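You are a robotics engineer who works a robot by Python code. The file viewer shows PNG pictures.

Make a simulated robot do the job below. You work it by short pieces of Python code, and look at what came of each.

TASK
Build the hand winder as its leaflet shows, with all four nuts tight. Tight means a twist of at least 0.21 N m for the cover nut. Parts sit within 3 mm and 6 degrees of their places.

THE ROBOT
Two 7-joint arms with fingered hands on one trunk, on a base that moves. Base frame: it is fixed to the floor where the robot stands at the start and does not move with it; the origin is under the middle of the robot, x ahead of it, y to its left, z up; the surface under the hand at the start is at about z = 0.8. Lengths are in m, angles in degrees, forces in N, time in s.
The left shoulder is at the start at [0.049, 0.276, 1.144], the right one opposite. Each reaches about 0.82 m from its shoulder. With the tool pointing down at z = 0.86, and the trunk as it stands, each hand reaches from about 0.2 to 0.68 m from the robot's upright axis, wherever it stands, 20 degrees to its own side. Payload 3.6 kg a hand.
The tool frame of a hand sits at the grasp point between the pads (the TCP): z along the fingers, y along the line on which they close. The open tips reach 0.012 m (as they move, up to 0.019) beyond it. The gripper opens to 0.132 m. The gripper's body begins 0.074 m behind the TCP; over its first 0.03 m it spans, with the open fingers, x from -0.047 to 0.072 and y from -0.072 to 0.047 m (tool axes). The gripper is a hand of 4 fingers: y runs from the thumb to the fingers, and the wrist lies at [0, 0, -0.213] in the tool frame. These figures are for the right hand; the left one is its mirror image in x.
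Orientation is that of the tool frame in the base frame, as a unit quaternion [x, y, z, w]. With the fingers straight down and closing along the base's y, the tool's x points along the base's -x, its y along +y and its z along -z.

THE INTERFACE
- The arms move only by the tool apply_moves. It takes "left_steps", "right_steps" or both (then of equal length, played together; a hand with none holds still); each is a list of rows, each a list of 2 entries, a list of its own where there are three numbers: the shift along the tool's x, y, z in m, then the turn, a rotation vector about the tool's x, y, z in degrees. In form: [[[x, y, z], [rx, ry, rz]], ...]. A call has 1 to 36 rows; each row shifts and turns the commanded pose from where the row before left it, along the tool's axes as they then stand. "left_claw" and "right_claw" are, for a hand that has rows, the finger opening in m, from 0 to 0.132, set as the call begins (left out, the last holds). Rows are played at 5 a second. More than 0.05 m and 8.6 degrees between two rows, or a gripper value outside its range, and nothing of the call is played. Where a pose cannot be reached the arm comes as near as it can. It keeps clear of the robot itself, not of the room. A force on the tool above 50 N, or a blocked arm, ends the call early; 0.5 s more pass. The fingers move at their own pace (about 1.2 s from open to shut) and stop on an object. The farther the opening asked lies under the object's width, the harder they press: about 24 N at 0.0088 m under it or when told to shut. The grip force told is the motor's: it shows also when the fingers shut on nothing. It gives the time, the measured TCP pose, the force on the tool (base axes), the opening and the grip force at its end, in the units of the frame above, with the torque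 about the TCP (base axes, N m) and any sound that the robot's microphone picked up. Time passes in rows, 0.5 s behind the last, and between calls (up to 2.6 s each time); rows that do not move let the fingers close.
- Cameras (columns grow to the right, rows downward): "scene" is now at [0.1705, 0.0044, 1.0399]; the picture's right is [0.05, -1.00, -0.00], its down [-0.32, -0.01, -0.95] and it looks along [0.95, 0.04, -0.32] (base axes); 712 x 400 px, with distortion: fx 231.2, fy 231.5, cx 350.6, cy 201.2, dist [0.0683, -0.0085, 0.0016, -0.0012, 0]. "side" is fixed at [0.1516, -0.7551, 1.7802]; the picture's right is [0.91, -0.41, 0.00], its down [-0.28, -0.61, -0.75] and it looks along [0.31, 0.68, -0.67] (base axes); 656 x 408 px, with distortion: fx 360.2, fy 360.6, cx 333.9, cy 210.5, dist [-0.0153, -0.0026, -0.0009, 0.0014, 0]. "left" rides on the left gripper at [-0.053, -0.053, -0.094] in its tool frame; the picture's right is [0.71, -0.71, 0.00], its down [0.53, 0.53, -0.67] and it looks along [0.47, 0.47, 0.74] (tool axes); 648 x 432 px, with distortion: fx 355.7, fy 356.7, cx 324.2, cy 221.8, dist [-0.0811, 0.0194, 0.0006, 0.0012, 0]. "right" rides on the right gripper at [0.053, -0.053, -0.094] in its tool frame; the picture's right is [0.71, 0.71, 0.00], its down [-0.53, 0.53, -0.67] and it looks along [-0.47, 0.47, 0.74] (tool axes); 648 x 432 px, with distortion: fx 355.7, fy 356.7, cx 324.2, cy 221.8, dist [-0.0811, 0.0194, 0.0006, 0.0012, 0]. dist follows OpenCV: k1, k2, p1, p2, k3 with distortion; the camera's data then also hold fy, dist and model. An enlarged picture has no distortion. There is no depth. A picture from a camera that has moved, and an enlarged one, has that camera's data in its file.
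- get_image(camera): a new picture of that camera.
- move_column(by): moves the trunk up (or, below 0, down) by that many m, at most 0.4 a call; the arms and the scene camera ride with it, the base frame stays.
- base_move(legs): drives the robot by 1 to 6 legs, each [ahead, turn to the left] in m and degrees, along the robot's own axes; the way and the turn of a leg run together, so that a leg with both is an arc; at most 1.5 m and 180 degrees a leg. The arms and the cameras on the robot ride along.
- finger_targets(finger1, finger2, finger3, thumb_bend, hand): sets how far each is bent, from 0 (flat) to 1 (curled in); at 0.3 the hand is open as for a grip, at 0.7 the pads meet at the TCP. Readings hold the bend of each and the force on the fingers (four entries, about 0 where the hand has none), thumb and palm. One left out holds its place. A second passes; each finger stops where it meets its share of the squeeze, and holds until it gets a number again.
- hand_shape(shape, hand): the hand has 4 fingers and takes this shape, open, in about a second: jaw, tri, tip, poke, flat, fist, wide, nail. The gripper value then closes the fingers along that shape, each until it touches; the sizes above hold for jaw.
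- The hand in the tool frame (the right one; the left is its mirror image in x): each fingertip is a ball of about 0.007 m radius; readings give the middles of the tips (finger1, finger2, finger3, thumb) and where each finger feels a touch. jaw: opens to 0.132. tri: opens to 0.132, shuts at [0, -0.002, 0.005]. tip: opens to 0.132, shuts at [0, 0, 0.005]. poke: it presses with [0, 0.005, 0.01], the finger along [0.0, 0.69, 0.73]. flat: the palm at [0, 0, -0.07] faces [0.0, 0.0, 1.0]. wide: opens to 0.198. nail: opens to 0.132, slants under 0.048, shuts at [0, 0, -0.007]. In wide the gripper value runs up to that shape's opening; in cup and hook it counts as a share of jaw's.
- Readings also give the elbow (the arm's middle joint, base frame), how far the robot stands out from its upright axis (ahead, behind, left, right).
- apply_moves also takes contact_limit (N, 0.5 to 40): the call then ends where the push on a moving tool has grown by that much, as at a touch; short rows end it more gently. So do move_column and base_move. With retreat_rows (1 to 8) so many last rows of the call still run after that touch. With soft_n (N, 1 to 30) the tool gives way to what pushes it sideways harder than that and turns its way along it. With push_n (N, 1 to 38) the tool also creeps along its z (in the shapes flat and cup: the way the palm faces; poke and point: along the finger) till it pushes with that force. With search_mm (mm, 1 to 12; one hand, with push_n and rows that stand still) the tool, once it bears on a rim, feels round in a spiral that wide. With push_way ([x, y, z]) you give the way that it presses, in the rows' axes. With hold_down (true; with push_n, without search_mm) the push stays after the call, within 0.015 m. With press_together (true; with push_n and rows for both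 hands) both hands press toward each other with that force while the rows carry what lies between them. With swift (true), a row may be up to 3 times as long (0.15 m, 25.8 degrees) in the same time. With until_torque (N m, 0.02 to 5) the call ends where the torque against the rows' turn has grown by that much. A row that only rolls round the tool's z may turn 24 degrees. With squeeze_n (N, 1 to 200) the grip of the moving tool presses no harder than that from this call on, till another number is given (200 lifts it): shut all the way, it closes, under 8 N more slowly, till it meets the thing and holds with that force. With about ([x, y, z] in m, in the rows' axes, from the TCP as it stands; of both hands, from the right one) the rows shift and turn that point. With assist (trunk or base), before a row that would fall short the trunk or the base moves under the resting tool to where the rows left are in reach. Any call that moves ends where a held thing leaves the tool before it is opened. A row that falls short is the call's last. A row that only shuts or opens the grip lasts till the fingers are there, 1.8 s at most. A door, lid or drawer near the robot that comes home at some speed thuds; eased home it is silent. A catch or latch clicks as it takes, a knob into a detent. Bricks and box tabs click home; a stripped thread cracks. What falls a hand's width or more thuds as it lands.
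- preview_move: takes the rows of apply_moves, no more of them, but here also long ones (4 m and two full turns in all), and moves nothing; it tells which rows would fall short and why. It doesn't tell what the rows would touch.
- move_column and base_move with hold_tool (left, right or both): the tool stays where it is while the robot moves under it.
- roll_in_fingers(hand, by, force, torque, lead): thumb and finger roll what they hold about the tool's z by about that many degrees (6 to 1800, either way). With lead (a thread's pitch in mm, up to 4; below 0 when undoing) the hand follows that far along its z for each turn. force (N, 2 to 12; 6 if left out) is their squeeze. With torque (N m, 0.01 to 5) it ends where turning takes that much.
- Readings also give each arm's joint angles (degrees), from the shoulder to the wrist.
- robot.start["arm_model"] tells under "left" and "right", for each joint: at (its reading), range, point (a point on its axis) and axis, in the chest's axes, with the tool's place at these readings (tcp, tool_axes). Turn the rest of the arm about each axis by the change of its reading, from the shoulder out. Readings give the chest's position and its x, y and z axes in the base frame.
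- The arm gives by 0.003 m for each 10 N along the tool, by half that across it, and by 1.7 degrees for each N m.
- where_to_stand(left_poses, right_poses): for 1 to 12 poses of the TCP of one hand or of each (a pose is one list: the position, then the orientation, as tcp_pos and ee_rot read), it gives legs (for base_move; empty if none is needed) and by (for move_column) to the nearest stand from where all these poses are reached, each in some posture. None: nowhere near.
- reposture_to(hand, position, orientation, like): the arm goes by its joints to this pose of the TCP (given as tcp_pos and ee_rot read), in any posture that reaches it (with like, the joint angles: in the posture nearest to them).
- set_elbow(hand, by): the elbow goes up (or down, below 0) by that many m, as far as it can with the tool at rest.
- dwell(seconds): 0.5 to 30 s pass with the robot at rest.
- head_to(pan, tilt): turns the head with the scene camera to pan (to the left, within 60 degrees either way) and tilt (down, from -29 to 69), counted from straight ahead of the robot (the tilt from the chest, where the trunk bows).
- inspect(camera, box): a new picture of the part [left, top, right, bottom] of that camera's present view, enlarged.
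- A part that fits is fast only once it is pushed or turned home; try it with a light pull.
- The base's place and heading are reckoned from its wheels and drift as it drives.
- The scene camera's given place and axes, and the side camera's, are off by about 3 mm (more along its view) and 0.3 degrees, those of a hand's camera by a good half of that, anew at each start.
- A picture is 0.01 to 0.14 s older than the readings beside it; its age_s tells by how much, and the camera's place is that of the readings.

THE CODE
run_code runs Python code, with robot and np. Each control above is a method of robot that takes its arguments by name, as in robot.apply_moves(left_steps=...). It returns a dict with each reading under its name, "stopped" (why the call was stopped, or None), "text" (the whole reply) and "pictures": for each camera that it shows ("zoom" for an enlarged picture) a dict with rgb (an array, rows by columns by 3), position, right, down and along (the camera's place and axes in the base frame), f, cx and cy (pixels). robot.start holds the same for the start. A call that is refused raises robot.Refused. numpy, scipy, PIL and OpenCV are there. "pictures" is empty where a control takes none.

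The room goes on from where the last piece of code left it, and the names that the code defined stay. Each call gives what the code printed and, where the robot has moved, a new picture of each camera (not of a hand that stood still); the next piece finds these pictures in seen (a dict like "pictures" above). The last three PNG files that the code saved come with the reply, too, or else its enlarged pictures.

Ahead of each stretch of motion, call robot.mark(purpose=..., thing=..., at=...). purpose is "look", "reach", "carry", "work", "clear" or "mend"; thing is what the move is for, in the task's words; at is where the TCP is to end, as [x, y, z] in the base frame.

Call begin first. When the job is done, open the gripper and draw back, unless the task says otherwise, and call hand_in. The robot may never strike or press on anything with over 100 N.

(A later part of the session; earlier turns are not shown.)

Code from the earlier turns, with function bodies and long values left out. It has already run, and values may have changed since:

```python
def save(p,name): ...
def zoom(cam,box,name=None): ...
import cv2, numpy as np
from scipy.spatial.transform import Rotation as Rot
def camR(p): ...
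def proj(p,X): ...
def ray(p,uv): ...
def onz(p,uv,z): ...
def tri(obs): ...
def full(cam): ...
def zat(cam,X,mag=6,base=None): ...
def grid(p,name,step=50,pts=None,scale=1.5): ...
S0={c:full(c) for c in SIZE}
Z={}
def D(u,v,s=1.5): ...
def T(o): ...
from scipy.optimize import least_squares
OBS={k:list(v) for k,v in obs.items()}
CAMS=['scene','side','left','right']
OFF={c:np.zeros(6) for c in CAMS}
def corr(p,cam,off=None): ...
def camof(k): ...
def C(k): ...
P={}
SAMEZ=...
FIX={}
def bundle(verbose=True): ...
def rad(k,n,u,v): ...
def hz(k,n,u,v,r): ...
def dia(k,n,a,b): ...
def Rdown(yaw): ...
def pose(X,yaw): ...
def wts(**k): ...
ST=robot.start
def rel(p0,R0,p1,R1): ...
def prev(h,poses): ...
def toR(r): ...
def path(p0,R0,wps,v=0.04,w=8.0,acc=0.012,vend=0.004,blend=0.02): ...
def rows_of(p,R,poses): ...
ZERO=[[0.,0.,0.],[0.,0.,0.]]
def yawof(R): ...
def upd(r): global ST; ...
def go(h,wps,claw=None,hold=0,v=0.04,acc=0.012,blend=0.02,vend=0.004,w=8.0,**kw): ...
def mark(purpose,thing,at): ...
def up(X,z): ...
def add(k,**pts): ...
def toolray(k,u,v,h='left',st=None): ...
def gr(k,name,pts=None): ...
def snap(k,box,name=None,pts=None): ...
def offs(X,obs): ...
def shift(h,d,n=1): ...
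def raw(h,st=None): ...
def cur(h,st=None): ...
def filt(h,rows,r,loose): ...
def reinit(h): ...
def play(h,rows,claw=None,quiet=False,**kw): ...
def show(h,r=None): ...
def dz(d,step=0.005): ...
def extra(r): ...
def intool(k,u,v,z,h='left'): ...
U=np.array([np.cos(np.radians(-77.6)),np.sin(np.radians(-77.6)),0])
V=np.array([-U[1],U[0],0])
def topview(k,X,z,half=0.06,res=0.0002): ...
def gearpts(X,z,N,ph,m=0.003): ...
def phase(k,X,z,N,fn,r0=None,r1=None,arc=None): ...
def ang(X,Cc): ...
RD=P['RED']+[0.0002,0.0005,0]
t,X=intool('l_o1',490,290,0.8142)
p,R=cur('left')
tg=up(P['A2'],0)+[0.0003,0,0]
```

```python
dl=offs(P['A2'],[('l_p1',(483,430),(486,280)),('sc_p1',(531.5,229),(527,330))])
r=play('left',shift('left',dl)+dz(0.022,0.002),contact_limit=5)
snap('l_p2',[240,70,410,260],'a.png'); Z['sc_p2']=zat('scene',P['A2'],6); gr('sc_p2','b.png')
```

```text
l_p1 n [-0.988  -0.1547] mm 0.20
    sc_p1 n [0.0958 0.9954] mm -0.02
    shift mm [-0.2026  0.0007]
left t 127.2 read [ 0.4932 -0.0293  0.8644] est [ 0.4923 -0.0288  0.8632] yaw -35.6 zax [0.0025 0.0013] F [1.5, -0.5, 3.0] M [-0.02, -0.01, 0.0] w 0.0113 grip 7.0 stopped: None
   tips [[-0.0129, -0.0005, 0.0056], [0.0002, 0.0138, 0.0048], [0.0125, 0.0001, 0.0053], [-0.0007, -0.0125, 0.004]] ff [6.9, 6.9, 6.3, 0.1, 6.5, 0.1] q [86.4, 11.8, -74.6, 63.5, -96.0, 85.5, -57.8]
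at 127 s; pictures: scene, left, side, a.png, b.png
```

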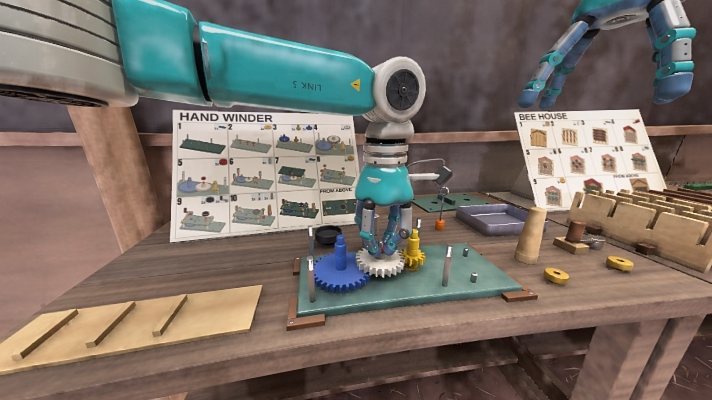

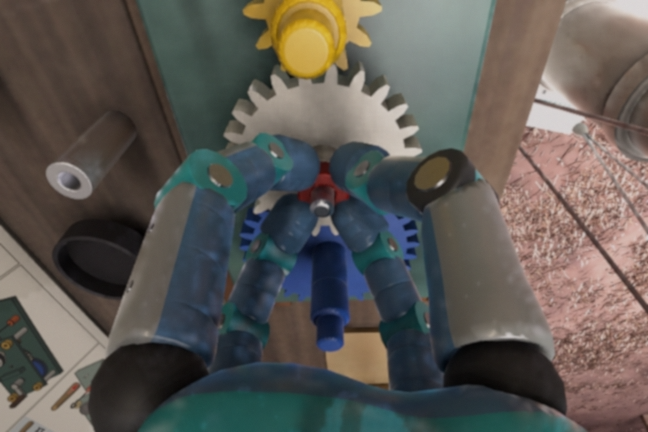

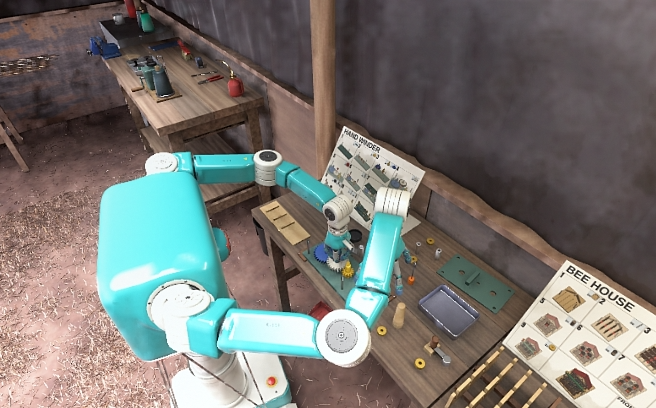

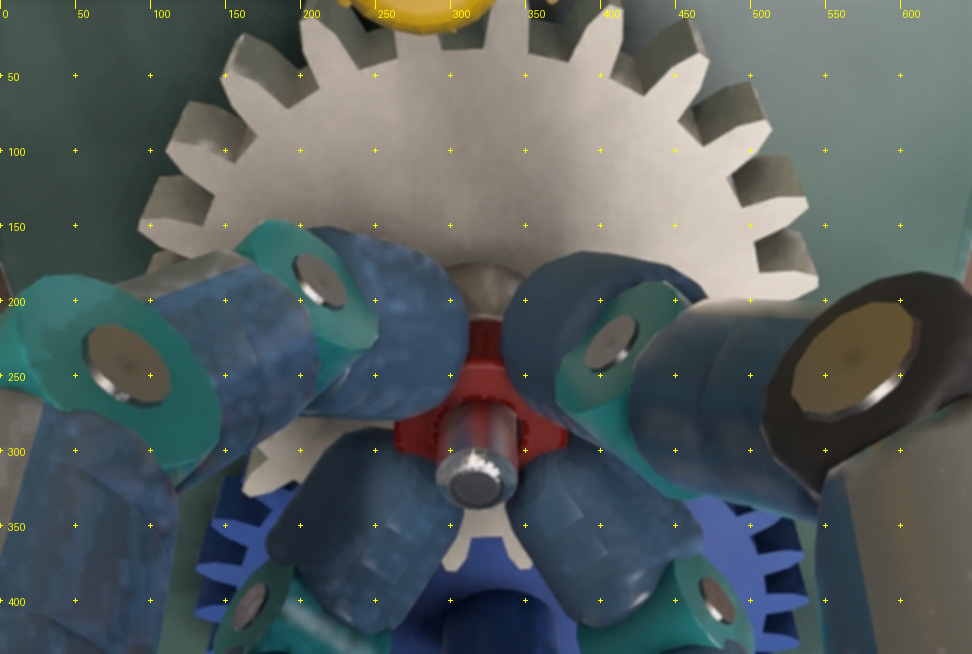

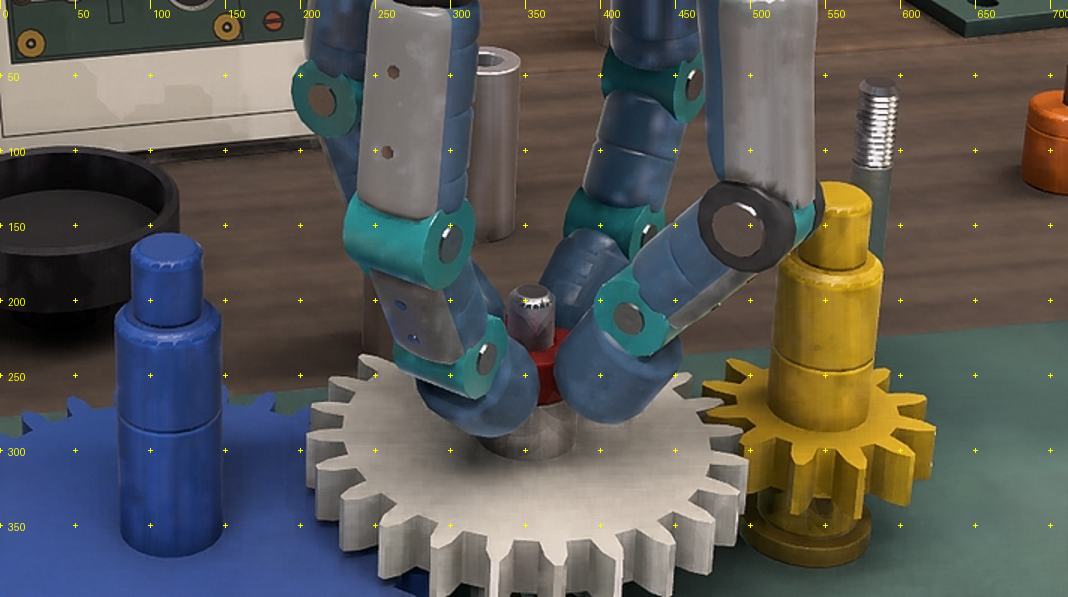

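```python
p,R=cur('left')
PARK_L=np.array([0.42,0.30,0.98])
mark('clear','red collar',PARK_L)
r=play('left',[ZERO]*2,claw=0.030,quiet=True)
r=go('left',[(up(p,0.93),R),(PARK_L,-36)],blend=0.03,v=0.045)
Z['sc_q1']=zat('scene',up(P['A2'],.84),5); gr('sc_q1','c.png')
snap('sd_q1',[150,230,420,408],'a.png'); snap('sc_q2',[250,280,712,400],'b.png')
print(r['text'][-400:])
```

```text
left t 131.7 read [0.4201 0.2994 0.9788] est [0.4201 0.2996 0.9793] yaw -36.4 zax [ 0.0019 -0.0006] F [-0.4, 0.0, -1.1] M [0.01, -0.03, 0.01] w 0.0287 grip 0.0 stopped: None
   tips [[-0.0223, -0.0002, 0.0054], [0.0, 0.0215, 0.0049], [0.0213, -0.0002, 0.0051], [0.0, -0.0225, 0.0061]] ff [0.0, 0.1, 0.0, 0.0, 0.1, 0.0] q [75.6, 74.3, -60.7, 114.4, -82.3, 93.1, -69.2]
 -88.0, 113.3, 138.6]
right_elbow: [0.3054, -0.4541, 1.1684]
left joints allow a turn about the tool's z of: [100.0, -240.0]
trunk travel left (down, up): [-0.402, 0.274]
robot x, y, heading: [-0.0014, 0.001, 0.3]
stands out: [0.583, 0.258, 0.591, 0.53]
chest position: [0.0093, -0.0001, 1.1243]
chest axes: [[0.9993, 0.0, -0.0382], [0.0, 1.0, 0.0], [0.0382, 0.0, 0.9993]]
head pan, tilt: [2.7, 18.5]
at 132 s; pictures: scene, left, side, c.png, a.png, b.png
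```

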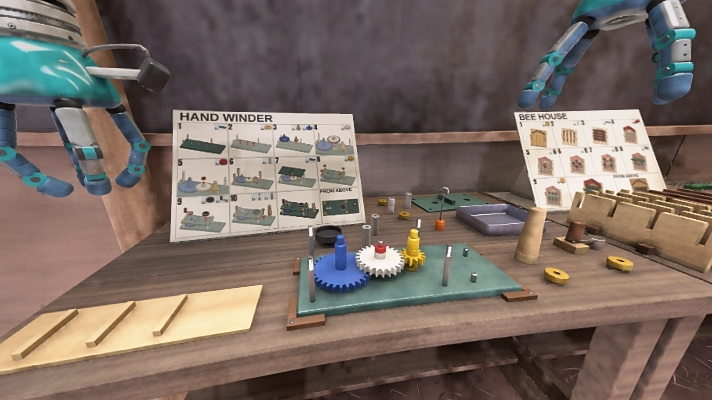

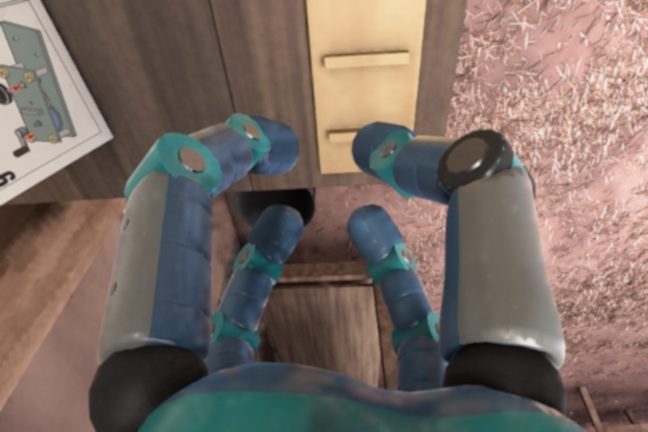

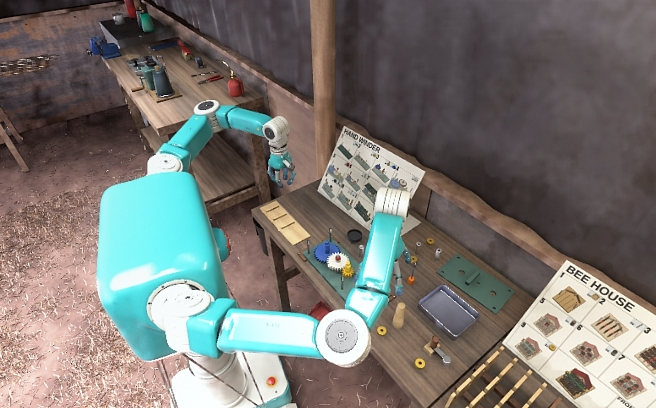

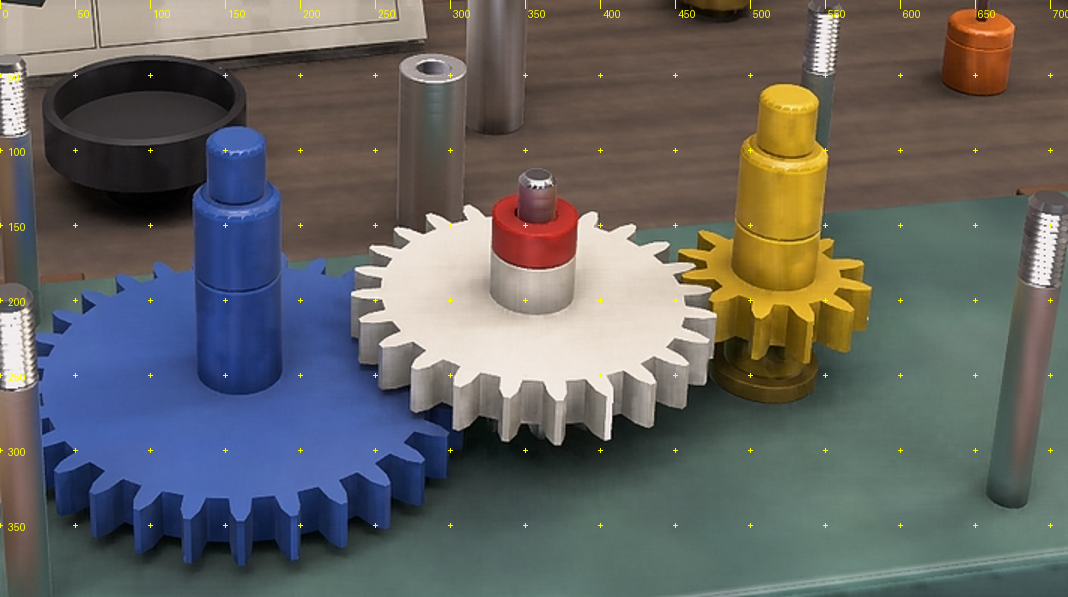

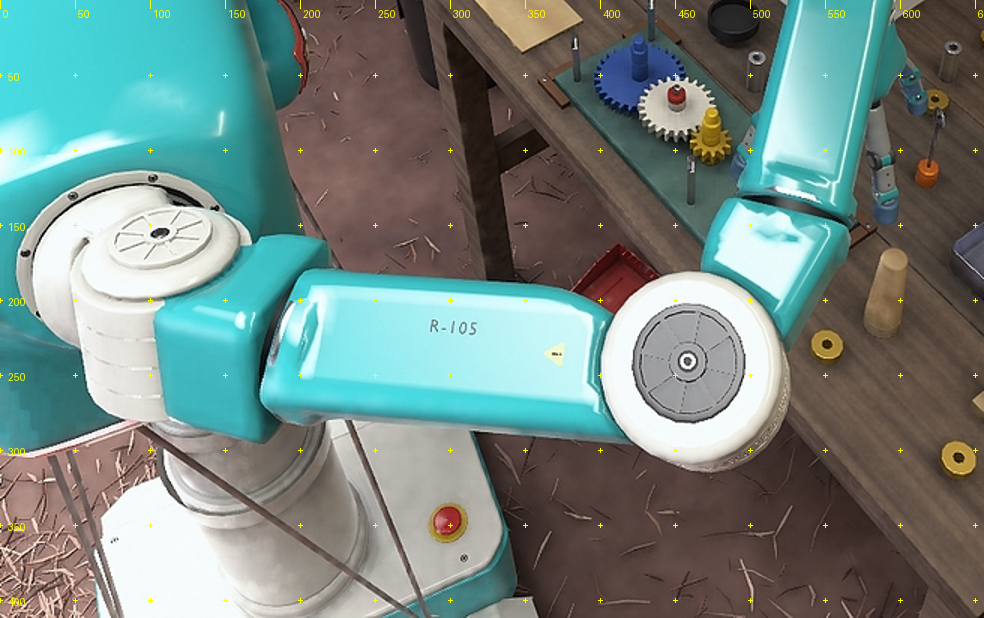

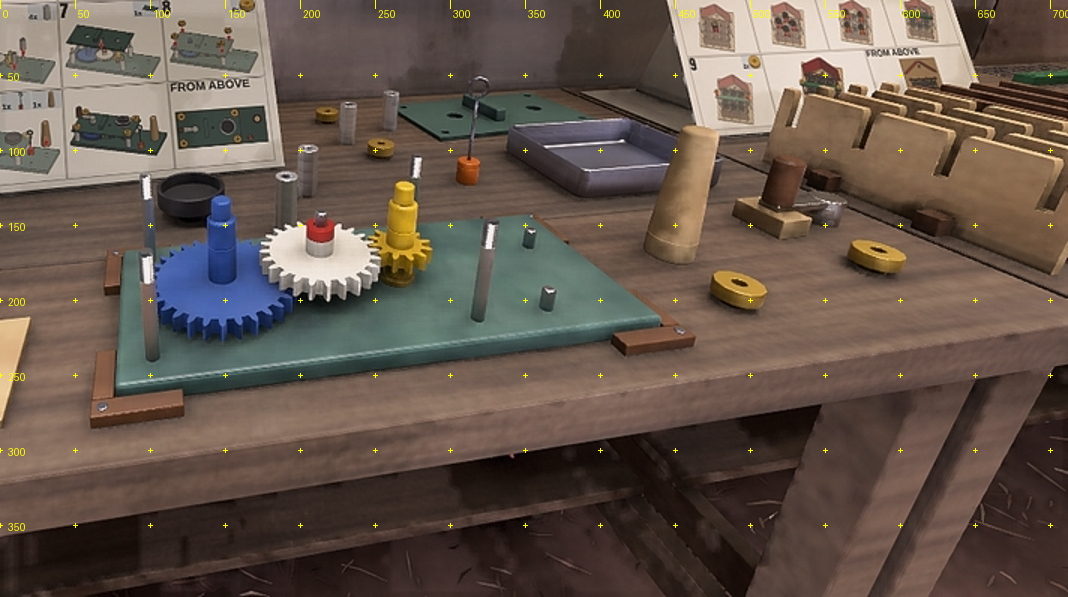

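```python
for z in [0.2,0.25,0.3,0.35]:
    print(z,[onz(C('sd_q1'),D(u,v),z)[:2].round(3) for u,v in [(503,545),(473,432),(395,618),(100,535),(160,478),(365,520),(195,560)]])
for z in [0.0,0.1,0.15,0.2]: print('crate',z,[onz(C('sd_q1'),D(u,v),z)[:2].round(3) for u,v in [(620,245),(572,290),(660,272)]])
print('left leg top',onz(C('sd_q1'),D(443,25),0.76),'right leg',onz(C('sc_q2'),D(822,402),0.76),onz(C('sc_q2'),D(965,378),0.76))
print('leg',[onz(S0['side'],uv,0.0) for uv in [(287,322),(283,300)]])
AM=robot.start['arm_model']
def fk(h,q):
    m=AM[h]; Rr=Rot.identity(); t=np.zeros(3); pts=[]
    for i in range(7):
        a=np.array(m['axis'][i]); a/=np.linalg.norm(a); pt=np.array(m['point'][i])
        pts.append((Rr.apply(pt)+t,Rr.apply(a)))
        Ri=Rot.from_rotvec(a*np.radians(q[i]-m['at'][i])); ti=pt-Ri.apply(pt)
        t=Rr.apply(ti)+t; Rr=Rr*Ri
    return Rr.apply(m['tcp'])+t, Rr*Rot.from_matrix(np.array(m['tool_axes']).T), pts
cp=np.array(ST['chest position']); cA=np.array(ST['chest axes'])
for h in ['left','right']:
    x,Rr,pts=fk(h,ST[h+'_joint angles']); print(h,cp+x@cA,raw(h)[0], cp+x@cA.T, 'elbow',cp+pts[3][0]@cA,cp+pts[3][0]@cA.T,ST[h+'_elbow'])
Z['sd_q3']=zoom('side',[80,160,300,400]); gr('sd_q3','a.png')
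```

```text
0.2 [array([ 0.229, -0.087]), array([0.24 , 0.068]), array([ 0.085, -0.113]), array([-0.225,  0.134]), array([-0.147,  0.177]), array([0.081, 0.014]), array([-0.121,  0.054])]
0.25 [array([ 0.227, -0.108]), array([0.237, 0.042]), array([ 0.087, -0.133]), array([-0.213,  0.106]), array([-0.137,  0.147]), array([ 0.083, -0.01 ]), array([-0.113,  0.028])]
0.3 [array([ 0.224, -0.129]), array([0.234, 0.016]), array([ 0.089, -0.154]), array([-0.201,  0.078]), array([-0.128,  0.118]), array([ 0.085, -0.034]), array([-0.104,  0.003])]
0.35 [array([ 0.222, -0.15 ]), array([ 0.232, -0.01 ]), array([ 0.091, -0.174]), array([-0.189,  0.05 ]), array([-0.118,  0.088]), array([ 0.088, -0.059]), array([-0.095, -0.023])]
crate 0.0 [array([0.579, 0.382]), array([0.474, 0.335]), array([0.619, 0.306])]
crate 0.1 [array([0.555, 0.318]), array([0.455, 0.274]), array([0.593, 0.246])]
crate 0.15 [array([0.543, 0.286]), array([0.446, 0.243]), array([0.579, 0.216])]
crate 0.2 [array([0.531, 0.254]), array([0.437, 0.213]), array([0.566, 0.187])]
left leg top [0.3269 0.2555 0.76  ] right leg [ 0.4637 -0.3366  0.76  ] [ 0.4885 -0.4464  0.76  ]
leg [array([0.3598, 0.3274, 0.    ]), array([0.3855, 0.4728, 0.    ])]
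left [0.4187 0.2992 0.9805] [0.4201 0.2994 0.9788] [0.4285 0.2992 1.0122] elbow [0.2379 0.5251 1.173 ] [0.2335 0.5251 1.1903] [0.2366, 0.5257, 1.1723]
right [ 0.5018 -0.2759  1.0696] [ 0.5036 -0.2762  1.0683] [ 0.5045 -0.2759  1.1074] elbow [ 0.3055 -0.4549  1.168 ] [ 0.3013 -0.4549  1.1905] [0.3054, -0.4541, 1.1684]
at 132 s; pictures: a.png
```

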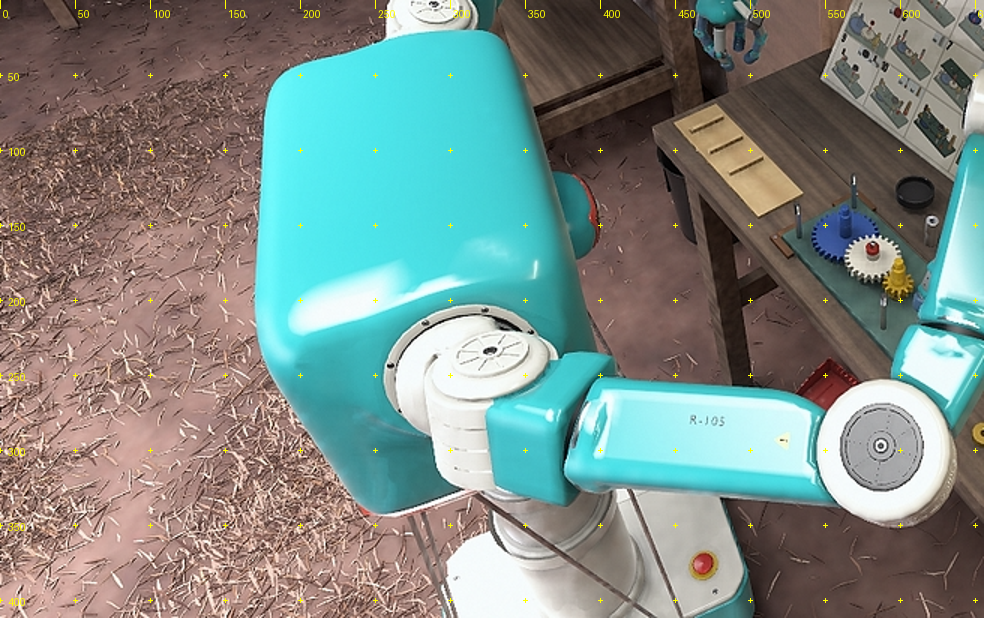

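```python
for x,y in [(-.12,-.15),(-.1,-.17)]:
    o,d=ray(C('sd_q3'),D(380,515)); t=(y-o[1])/d[1]; print('chest low',o+t*d)
for u,v in [(590,345),(545,290),(500,35),(270,360)]:
    o,d=ray(C('sd_q3'),D(u,v)); t=(-.17-o[1])/d[1]; print('chest',u,v,o+t*d)
TG={'S1':up(P['S1'],.843),'S2':up(P['S2'],.843),'S3':up(P['S3'],.843),'S4':up(P['S4'],.843),'COV':np.array([.876,-.264,.82]),'N1':up(P['N1'],.815),'N2':up(P['N2'],.815),'N3':up(P['N3'],.815),'N4':up(P['N4'],.815),
'DRUM':np.array([.59,.065,.82]),'CRH':up(P['CRH'],.82),'GUI':up(P['GUI'],.82),'CONE':up(P['CONE'],.86),'PNL':up(P['PNL'],.87),'PFL':up(P['PFL'],.87),'PNR':up(P['PNR'],.87),'PFR':up(P['PFR'],.87),'MID':np.array([.487,-.005,.89]),'A1':up(P['A1'],.885),'A3':up(P['A3'],.885),'K1':up(P['K1'],.83),'K2':up(P['K2'],.87)}
def tostand(X,yaw,b):
    Rz=Rot.from_euler('z',-b[2],degrees=True); return Rz.apply(np.array(X)-[b[0],b[1],b[3]]),yaw-b[2]
def test(h,b,n,yaw,hi=0.935,verbose=False):
    X=TG[n]; a,ya=tostand(up(X,hi),yaw,b); c,_=tostand(X,yaw,b)
    y0=yawof(cur(h)[1]); mid=((cur(h)[0]+a)/2,(y0+ya)/2)
    t=prev(h,[mid,(a,ya),(c,ya)]); l=t.split('\n')[0]
    return 'ok' if l.startswith('every row') else (t if verbose else 'NO')
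b=(0.2,0.06,15,0)
for n in ['N1','COV','PNL','PNR','MID']: print(n,test('right',b,n,60,verbose=True))
```

```text
chest low [-0.1214 -0.15    0.8658]
chest low [-0.1124 -0.17    0.8962]
chest 590 345 [ 0.1242 -0.17    1.0406]
chest 545 290 [ 0.1036 -0.17    1.1356]
chest 500 35 [ 0.1345 -0.17    1.4038]
chest 270 360 [-0.1077 -0.17    1.158 ]
N1 ok
COV ok
PNL ok
PNR right hand would fall short: row 2, 3 (row 2: joint 4, 6 at its end (1 is at the shoulder); short by 0.082 m and 11.0 degrees; the last pose is in reach with the trunk moved by 0.15 m; with assist the robot looks for a place from which the rows are in reach)
right fingertips at the last pose, as now bent (base frame): [[0.154, -0.294, 0.866], [0.154, -0.192, 0.866], [0.256, -0.192, 0.866], [0.257, -0.295, 0.866]]
MID ok
at 132 s; pictures: scene, side
```

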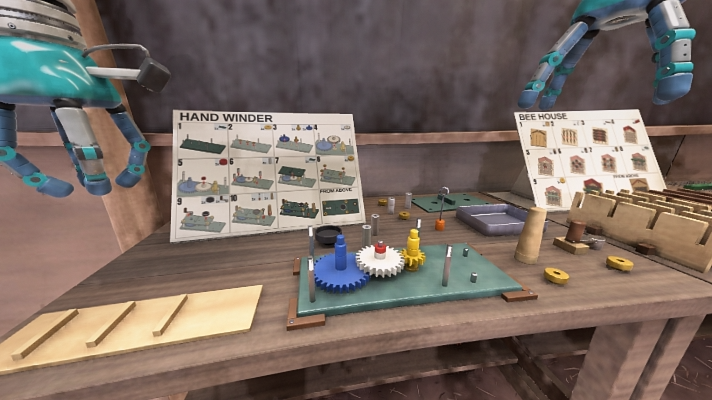

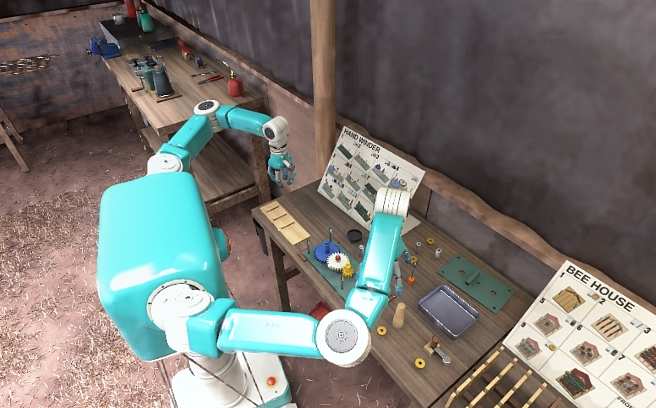

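```python
import time
def stand(u,v,th,col=0):
    S=u*U+v*V; a=S[:2]-Rot.from_euler('z',th,degrees=True).apply([0.049,-0.276,0])[:2]; return (a[0],a[1],th,col)
t0=time.time()
HI={'S1':.935,'S2':.935,'S3':.9,'S4':.9,'COV':.88,'N1':.88,'N2':.88,'N3':.88,'N4':.88,'CRH':.9,'GUI':.9,'CONE':.93,'K1':.9,'K2':.93,'DRUM':.92}
for u,v,th,col in [(.40,.26,40,0),(.42,.27,40,0),(.42,.28,40,.08),(.38,.26,50,0),(.45,.28,45,0.04)]:
    b=stand(u,v,th,col); print(np.round(b,3),[n for n in TG if test('right',b,n,110,hi=HI.get(n,.935))!='ok'],round(time.time()-t0))
```

```text
[ 0.125 -0.155 40.     0.   ] ['N3', 'N4', 'K1'] 2
[ 0.139 -0.172 40.     0.   ] ['N3', 'N4', 'K1'] 4
[ 0.149 -0.17  40.     0.08 ] ['N3', 'N4', 'CONE'] 7
[ 0.093 -0.175 50.     0.   ] ['N3', 'N4', 'CONE', 'PNR', 'K1'] 10
[ 0.14  -0.219 45.     0.04 ] ['N3', 'N4', 'CONE'] 12
at 132 s; pictures: scene, side
```

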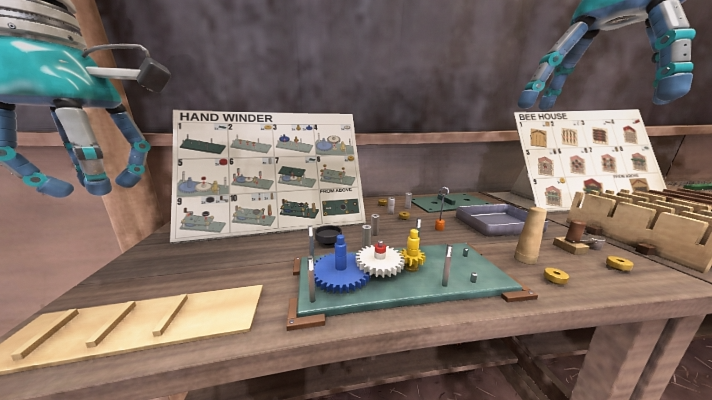

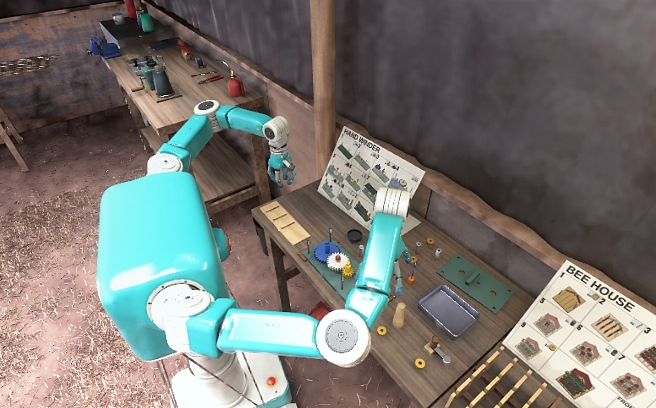

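```python
sc=corr(S0['scene'],'scene'); sd=corr(S0['side'],'side')
TL=tri([(sc,(173,108)),(sd,(344,125))]); TR=tri([(sc,(353,114)),(sd,(425,169))]); print(TL,TR)
BL=onz(sc,(170,243),.802); BR=onz(sc,(366,226),.802); print(BL,BR)
b=stand(.41,.268,40); print(b)
L=np.hypot(b[0],b[1]); a=np.degrees(np.arctan2(b[1],b[0])); print(L,a)
g=np.array([(1-s)*((1-t)*BL+t*BR)+s*((1-t)*TL[0]+t*TR[0]) for s in np.linspace(0,1,20) for t in np.linspace(0,1,30)]); g=g[g[:,2]>0.96]
for th in range(-50,45,10):
    X=np.array([b[0],b[1],0])+Rot.from_euler('z',th,degrees=True).apply(cur('left')[0]); print(th,X[:2],np.linalg.norm(g[:,:2]-X[:2],axis=1).min().round(3))
for z in [0.05,0.15]: print([onz(C('sd_q1'),D(u,v),z)[:2].round(3) for u,v in [(537,615),(515,590),(500,500)]])
```

```text
(array([0.7342, 0.4352, 1.0674]), [np.float64(1.0), np.float64(1.0)]) (array([0.8477, 0.0333, 1.0672]), [np.float64(6.0), np.float64(6.0)])
[0.5896 0.3952 0.802 ] [ 0.6857 -0.0095  0.802 ]
(np.float64(0.13484409674573822), np.float64(-0.1629548930100383), 40, 0)
0.21151176700856866 -50.39246820444697
-50 [ 0.6344 -0.2921] 0.346
-40 [ 0.6492 -0.2034] 0.261
-30 [ 0.6484 -0.1135] 0.191
-20 [ 0.6321 -0.0251] 0.162
-10 [0.6006 0.0592] 0.171
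0 [0.5549 0.1367] 0.195
10 [0.4965 0.2051] 0.234
20 [0.4271 0.2623] 0.286
30 [0.3488 0.3066] 0.35
40 [0.264  0.3366] 0.425
[array([ 0.248, -0.126]), array([ 0.232, -0.085]), array([0.252, 0.036])]
[array([ 0.243, -0.162]), array([ 0.228, -0.123]), array([ 0.247, -0.01 ])]
at 132 s; pictures: none, as the robot has not moved
```

```python
mark('reach','spacer',up(P['S3'],0.843))
r=upd(robot.base_move(legs=[[0,-50.4],[0.2115,0],[0,90.4]])); print(r['stopped'],r['robot x, y, heading'],r['chest position'])
r=upd(robot.head_to(pan=-40,tilt=28))
reinit('left'); reinit('right'); show('right'); show('left')
```

```text
None [0.155, -0.1991, 36.4] [0.1634, -0.1929, 1.1263]
right t 141.2 read [ 0.7232 -0.1193  1.0684] est [ 0.7232 -0.1193  1.0684] yaw 36.6 zax [0. 0.] F [0.8, 0.7, 0.2] M [0.0, 0.06, -0.04] w 0.1321 grip 0.0 stopped: None
   tips [[0.0722, 0.0003, 0.0056], [0.0005, 0.0713, 0.0053], [-0.0724, 0.0005, 0.0052], [-0.0007, -0.0727, 0.0053]] ff [0.1, 0.1, 0.0, 0.0, 0.1, 0.1] q [81.8, 56.2, -47.1, 87.3, -88.0, 113.2, 138.9]
left t 141.2 read [0.3165 0.2933 0.9793] est [0.3165 0.2933 0.9793] yaw 0.2 zax [0.002 0.   ] F [1.6, -0.5, 0.2] M [-0.05, 0.02, 0.03] w 0.0287 grip 0.1 stopped: None
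   tips [[-0.0223, -0.0002, 0.0054], [0.0, 0.0215, 0.0049], [0.0219, -0.0001, 0.0063], [0.0, -0.0225, 0.0061]] ff [0.0, 0.1, 0.1, 0.0, 0.0, 0.1] q [75.5, 74.4, -60.6, 114.2, -82.3, 93.2, -69.4]
at 141 s; pictures: scene, right, left, side
```

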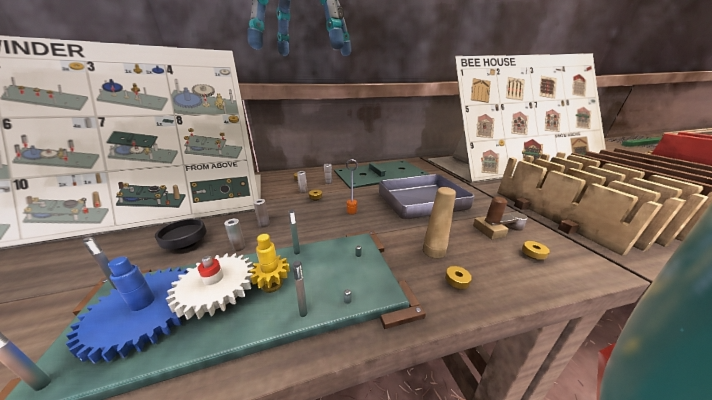

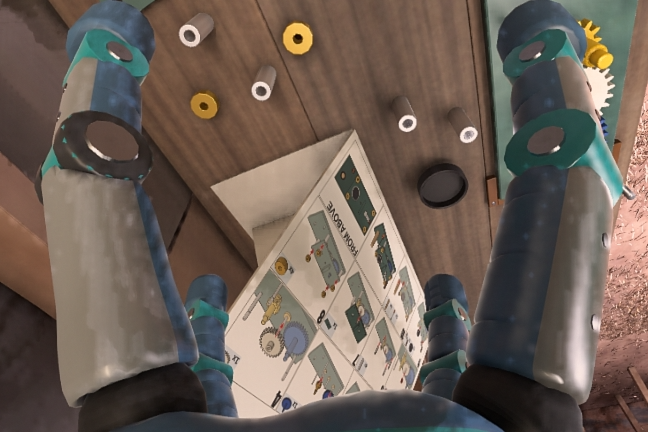

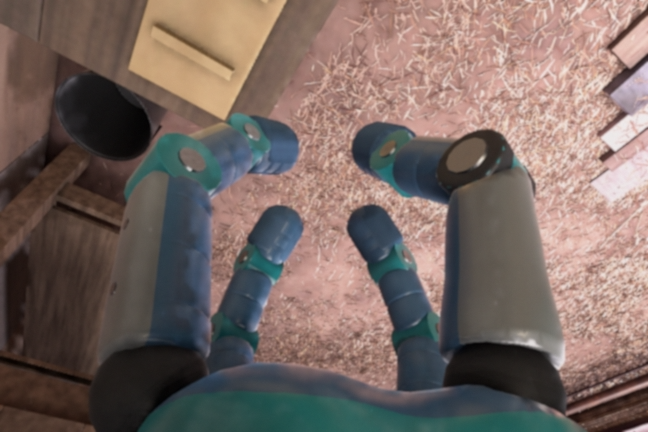

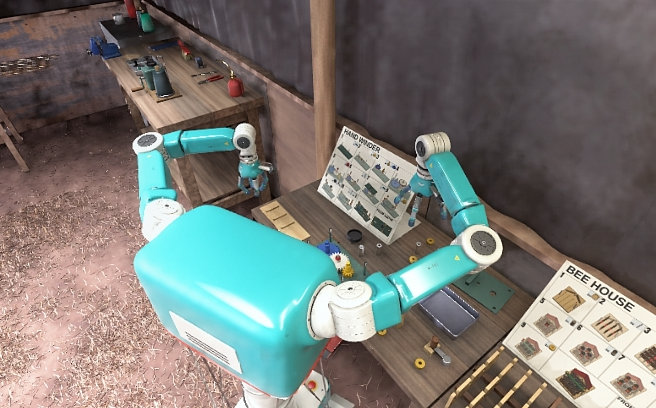

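```python
mark('look','posts',cur('right')[0])
r=upd(robot.head_to(pan=-24,tilt=30))
allp=[P[n] for n in ['PNL','PFL','PNR','PFR','A2','K1','K2','S1','S2','S3','S4','N1','N2','N3','N4','RNR','RNL','HNL','GUI']]
snap('sc_r1',[50,190,350,390],'a.png',allp); snap('sc_r2',[300,160,540,330],'b.png',allp); snap('r_r1',[170,0,500,220],'c.png',allp)
```

```text
at 142 s; pictures: scene, side, a.png, b.png, c.png
```

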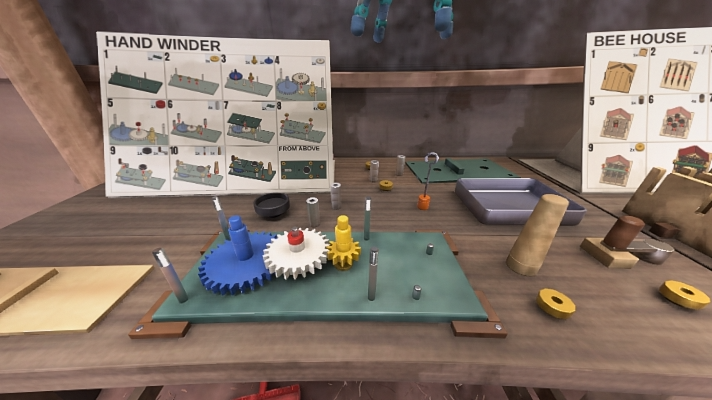

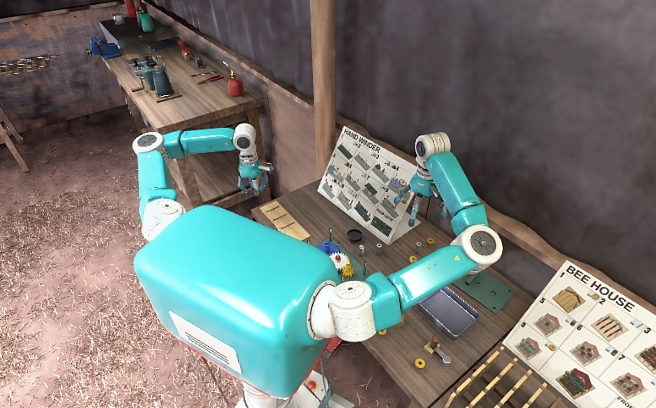

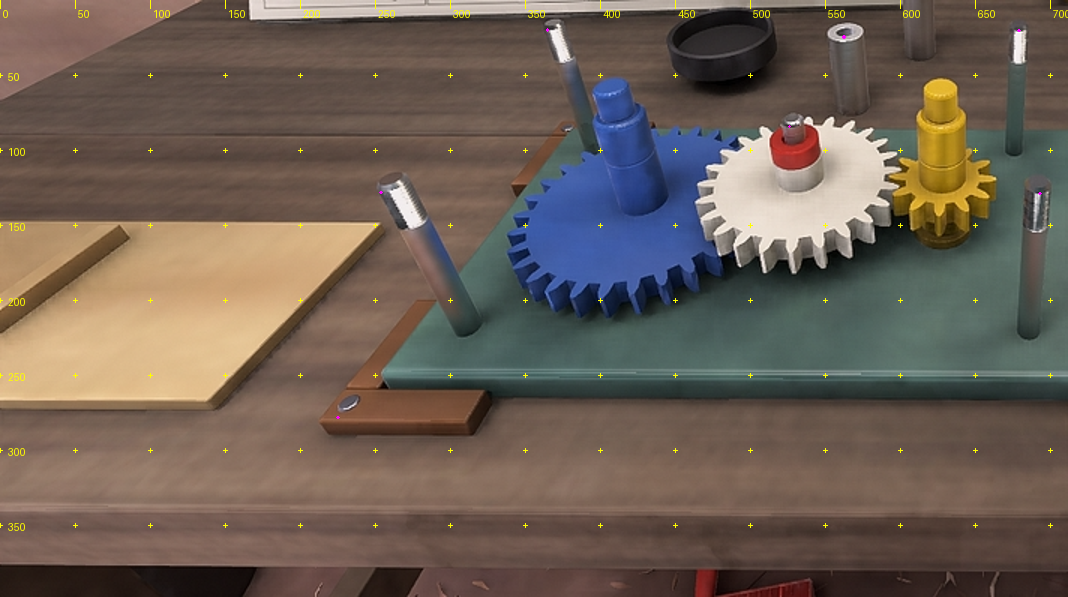

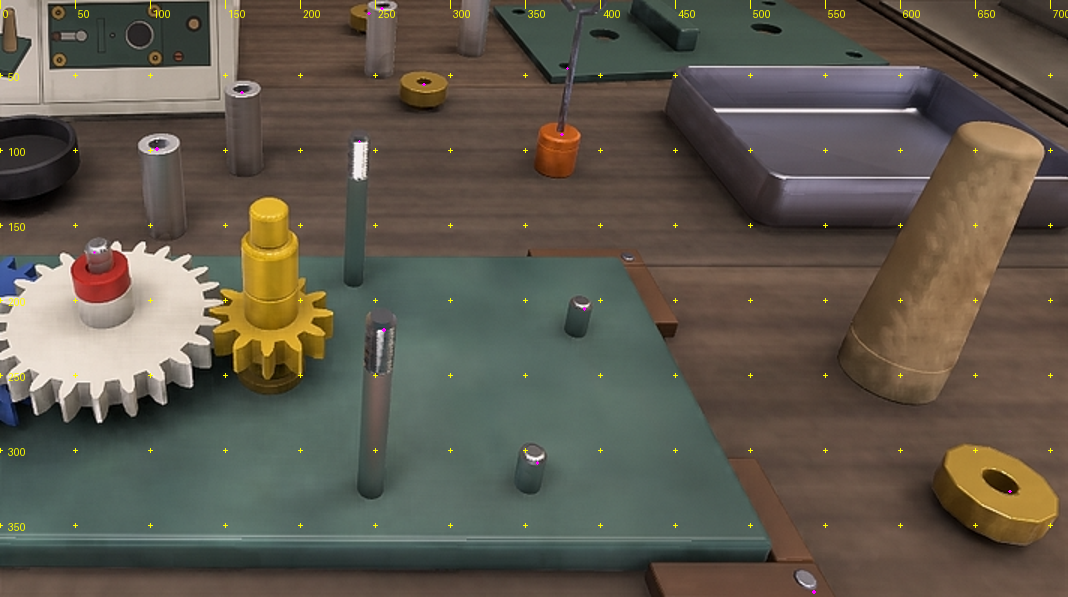

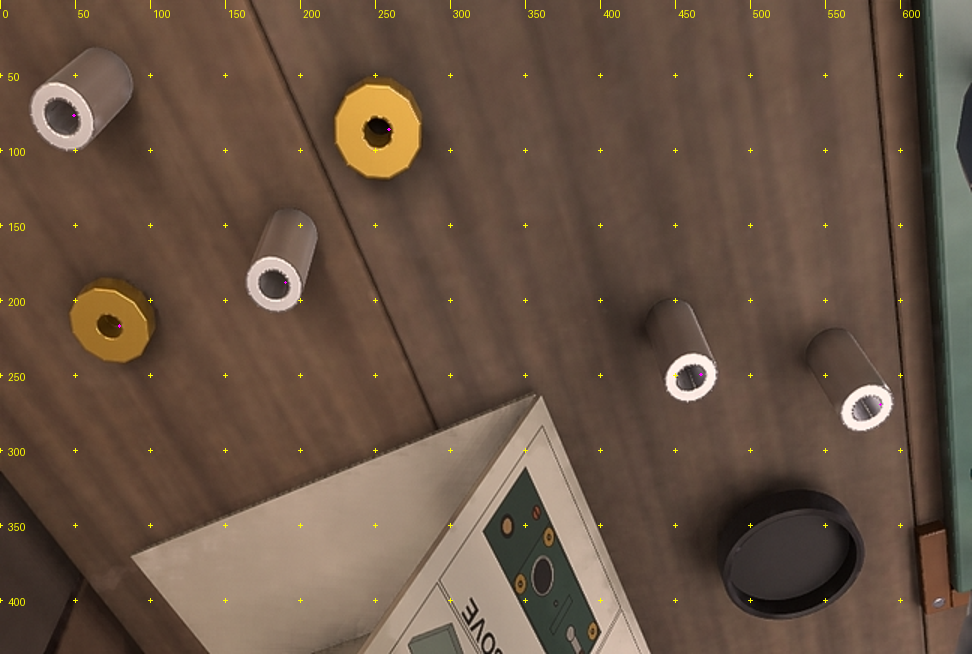

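```python
add('sc_r1',PNL=(392,180),PFL=(553,24),A2=(792,119),PNR=(1037,184),PFR=(1018,27),S1=(846,32),RNL=(349,402))
add('sc_r2',A2=(96,243),PNR=(381,317),PFR=(359,136),K1=(533,451),K2=(581,301),S1=(159,144),S2=(243,89),N2=(423,81),N3=(1000,481),RNR=(805,579),RFR=(628,257),GUI=(561,130),H1=(604,34),H3=(766,28),HNR=(854,54),HFL=(519,12))
add('r_r1',S4=(62,117),S3=(274,284),N1=(110,326),N2=(378,131),S2=(691,377),S1=(867,408))
add('l_e1',W2=(479,360),W3=(708,521)); add('l_g1',W3=(476,343)); add('l_o1',RED=(490,290)); add('l_c2',RED=(319,217)); add('l_m1',GW=(486,298)); add('l_k1',GB=(468,478)); add('l_i1',GY=(482,448))
add('l_h2',A1=(490,660)) if False else None
OBS.pop('W1b',None)
STAND={k:0 for k in Z}
for k in ['sc_r1','sc_r2','r_r1']: STAND[k]=1
TS={0:np.zeros(3),1:np.zeros(3)}   # reckoned -> world
NOW=0
def xf(q,T,inv=False):
    Rz=Rot.from_euler('z',T[2]); t=np.array([T[0],T[1],0.]); q=dict(q)
    if inv: Rz=Rz.inv(); t=-Rz.apply(t)
    q['position']=Rz.apply(q['position'])+t
    for a in ('right','down','along'): q[a]=Rz.apply(q[a])
    return q
def xp(X,T,inv=False):
    Rz=Rot.from_euler('z',T[2]); t=np.array([T[0],T[1],0.])
    return Rz.inv().apply(np.array(X)-t) if inv else Rz.apply(X)+t
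PW={n:P[n].copy() for n in P}
def bundle2(verbose=()):
    names=list(OBS)
    keys=sorted({k for n in names for k,_,_ in OBS[n]})
    for k in keys: STAND.setdefault(k,NOW)
    gid={k:(camof(k),tuple(np.round(Z[k]['position'],4))) for k in keys}; G=sorted({g for g in gid.values() if g[0]!='side'})
    sts=sorted(s for s in TS if s>0)
    for n in names:
        if n not in PW: PW[n]=tri([(xf(corr(Z[k],camof(k)),TS[0 if camof(k)=='side' else STAND[k]]),D(u,v)) for k,u,v in OBS[n]])[0]
    x0=np.concatenate([OFF[c] for c in CAMS]+[TS[s] for s in sts]+[np.zeros(6*len(G))]+[PW[n] for n in names])
    i1=24+3*len(sts); i2=i1+6*len(G)
    byk={k:[(i,u,v) for i,n in enumerate(names) for kk,u,v in OBS[n] if kk==k] for k in keys}
    def res(x,det=False):
        off={c:x[6*i:6*i+6] for i,c in enumerate(CAMS)}; ts={0:np.zeros(3),**{s:x[24+3*i:27+3*i] for i,s in enumerate(sts)}}
        gn={g:x[i1+6*i:i1+6*i+6] for i,g in enumerate(G)}; X=x[i2:].reshape(-1,3); r=[];dd=[]
        for k in keys:
            c=camof(k); q=corr(Z[k],c,off[c]+gn.get(gid[k],0))
            if c!='side' and STAND[k]: q=xf(q,ts[STAND[k]])
            a=np.array(byk[k]); Xk=X[a[:,0].astype(int)]
            e=np.atleast_2d(proj(q,Xk))-((a[:,1:]+.5)/1.5-.5); dist=(Xk-q['position'])@q['along']
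            s=np.hypot(0.9,0.00015*q['f']/dist); r.append((e/s[:,None]).ravel())
            if det: dd+=[(names[int(i)],k,np.round(ee*d/q['f']*1000,2)) for i,ee,d in zip(a[:,0],e,dist)]
        for c in CAMS:
            s=1 if c in('scene','side') else .6
            r+=[off[c][:3]/(s*np.array([.002,.002,.004])),off[c][3:]/(s*np.radians(.25))]
        for g in G:
            a,b=(.0003,.05) if g[0]=='scene' else (.0007,.12); r+=[gn[g][:3]/a,gn[g][3:]/np.radians(b)]
        for g in SAMEZ:
            zs=np.array([X[names.index(n)][2] for n in g if n in names]); r.append((zs-zs.mean())/.0002)
        for n,(v,s) in FIX.items(): r.append((X[names.index(n)]-v)/s)
        return dd if det else np.concatenate(r)
    s=least_squares(res,x0,x_scale=.001,loss='soft_l1',f_scale=2,max_nfev=15); x=s.x
    sd=np.sqrt(np.diag(np.linalg.inv(s.jac.T@s.jac)))
    for i,c in enumerate(CAMS): OFF[c]=x[6*i:6*i+6]; print(c,np.round(OFF[c][:3]*1000,2),np.round(np.degrees(OFF[c][3:]),3),'sd',np.round(sd[6*i:6*i+3]*1000,1))
    for i,st in enumerate(sts): TS[st]=x[24+3*i:27+3*i]; print('stand',st,TS[st][:2]*1000,np.degrees(TS[st][2]))
    for i,n in enumerate(names): PW[n]=x[i2+3*i:i2+3*i+3]
    dd=res(x,True); print('rms mm',np.sqrt(np.mean([e@e for _,_,e in dd]))); print([d for d in dd if np.linalg.norm(d[2])>.6])
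    restate()
    for n in verbose: print(n,P[n])
def restate():
    global U,V,UA
    for n in PW: P[n]=xp(PW[n],TS[NOW],True)
    d=(P['PNR']-P['PNL'])+(P['PFR']-P['PFL']); UA=np.degrees(np.arctan2(d[1],d[0]))
    U=np.array([np.cos(np.radians(UA)),np.sin(np.radians(UA)),0]); V=np.array([-U[1],U[0],0]); print('U azimuth',UA)
def C(k):
    c=camof(k); q=corr(Z[k],c); s=0 if c=='side' else STAND.setdefault(k,NOW)
    return q if s==NOW else xf(xf(q,TS[s]),TS[NOW],True)
NOW=1
t0=time.time(); bundle2(['PNL','PFL','PNR','PFR','A1','A2','A3','K1','K2','S1','S2','S3','S4','N1','N2','N3','N4','HNL','HFL','HNR','HFR','H1','H3','GUI','CONE','CRH','CRK']); print(time.time()-t0)
print(full('side')['position'])
```

```text
scene [ 0.88  0.26 -4.2 ] [-0.023 -0.047  0.044] sd [0.9 1.1 1. ]
side [-1.07 -0.56  1.38] [ 0.144 -0.185  0.163] sd [1.6 1.6 2.7]
left [ 0.25  0.45 -0.85] [-0.134 -0.047 -0.119] sd [0.7 0.8 1.2]
right [-0.67 -0.07  3.3 ] [ 0.025 -0.027  0.12 ] sd [0.9 0.9 1.4]
stand 1 [-4.3642 -2.8315] 0.19672742818088532
rms mm 0.23488324522811094
[('PFR', 'sc_r1', array([ 0.07, -0.68]))]
U azimuth -77.90306607083487
PNL [0.4265 0.0686 0.8806]
PFL [0.5205 0.089  0.8806]
PNR [ 0.467  -0.1199  0.8807]
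PFR [ 0.5608 -0.0994  0.8806]
A1 [0.483  0.0347 0.848 ]
A2 [ 0.496  -0.0266  0.8683]
A3 [ 0.5075 -0.0793  0.8481]
K1 [ 0.4789 -0.1653  0.8284]
K2 [ 0.5504 -0.1836  0.8283]
S1 [ 0.5959 -0.0076  0.8464]
S2 [ 0.6563 -0.0285  0.8464]
S3 [ 0.7861 -0.0804  0.8464]
S4 [ 0.8325 -0.1359  0.8464]
N1 [ 0.8551 -0.0638  0.816 ]
N2 [ 0.7481 -0.1112  0.816 ]
N3 [ 0.5088 -0.3024  0.816 ]
N4 [ 0.5535 -0.432   0.8161]
HNL [ 0.8098 -0.1965  0.8069]
HFL [ 0.9008 -0.1676  0.8069]
HNR [ 0.8679 -0.3801  0.8069]
HFR [ 0.9589 -0.3509  0.8069]
H1 [ 0.8689 -0.2249  0.8069]
H3 [ 0.9038 -0.336   0.8069]
GUI [ 0.6902 -0.1842  0.8232]
CONE [ 0.568  -0.2977  0.8995]
CRH [ 0.6237 -0.4557  0.8227]
CRK [ 0.6138 -0.4075  0.8597]
8.076161623001099
[ 0.1516 -0.7551  1.7802]
at 142 s; pictures: none, as the robot has not moved
```

```python
print('guide top',rad('sc_b','GUI',845,54))
for s,pn,y0,y1 in [('S3','PNL',70,92),('S1','PFL',80,90),('S2','PNR',70,78),('S4','PFR',80,105)]:
    print(s,pn,prev('right',[(up(P[s],.94),y0),(up(P[s],.843),y0),(up(P[s],.94),y0),(up((P[s]+P[pn])/2,.94),(y0+y1)/2),(up(P[pn],.94),y1),(up(P[pn],.857),y1)]).split('\nright fing')[0])
```

```text
guide top (np.float64(0.07), np.float64(0.9052))
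S3 PNL every row is in reach
S1 PFL every row is in reach
S2 PNR every row is in reach
S4 PFR every row is in reach
at 142 s; pictures: scene, side
```

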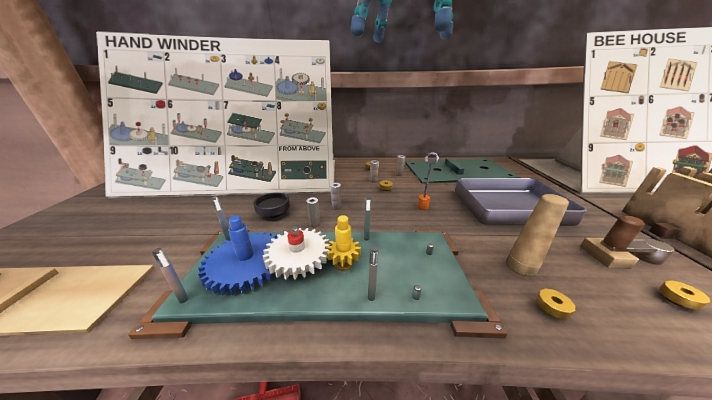

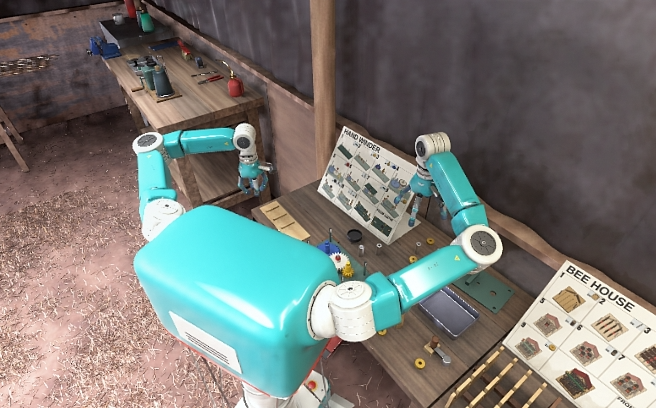

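```python
mark('reach','spacer',up(P['S3'],0.843))
r=go('right',[(up(P['S3'],0.94),70),(up(P['S3'],0.843),70)],claw=0.036,blend=0.04,v=0.035,acc=0.008,vend=0.003)
snap('r_s1',[220,70,430,280],'a.png',allp); Z['sc_s1']=zat('scene',P['S3'],6); gr('sc_s1','b.png',allp)
```

```text
right t 145.8 read [ 0.7846 -0.0796  0.8445] est [ 0.7852 -0.0799  0.8439] yaw 69.8 zax [-0.0016 -0.0011] F [-0.7, -0.4, 0.2] M [0.0, 0.0, -0.01] w 0.0355 grip 0.0 stopped: None
   tips [[0.0252, 0.0002, 0.0046], [0.0008, 0.0253, 0.0056], [-0.0247, 0.0004, 0.0053], [-0.0002, -0.0249, 0.0052]] ff [0.0, 0.1, 0.0, 0.0, 0.1, 0.0] q [71.7, 45.1, -67.2, 66.6, -97.4, 84.5, 91.3]
at 146 s; pictures: scene, right, side, a.png, b.png
```

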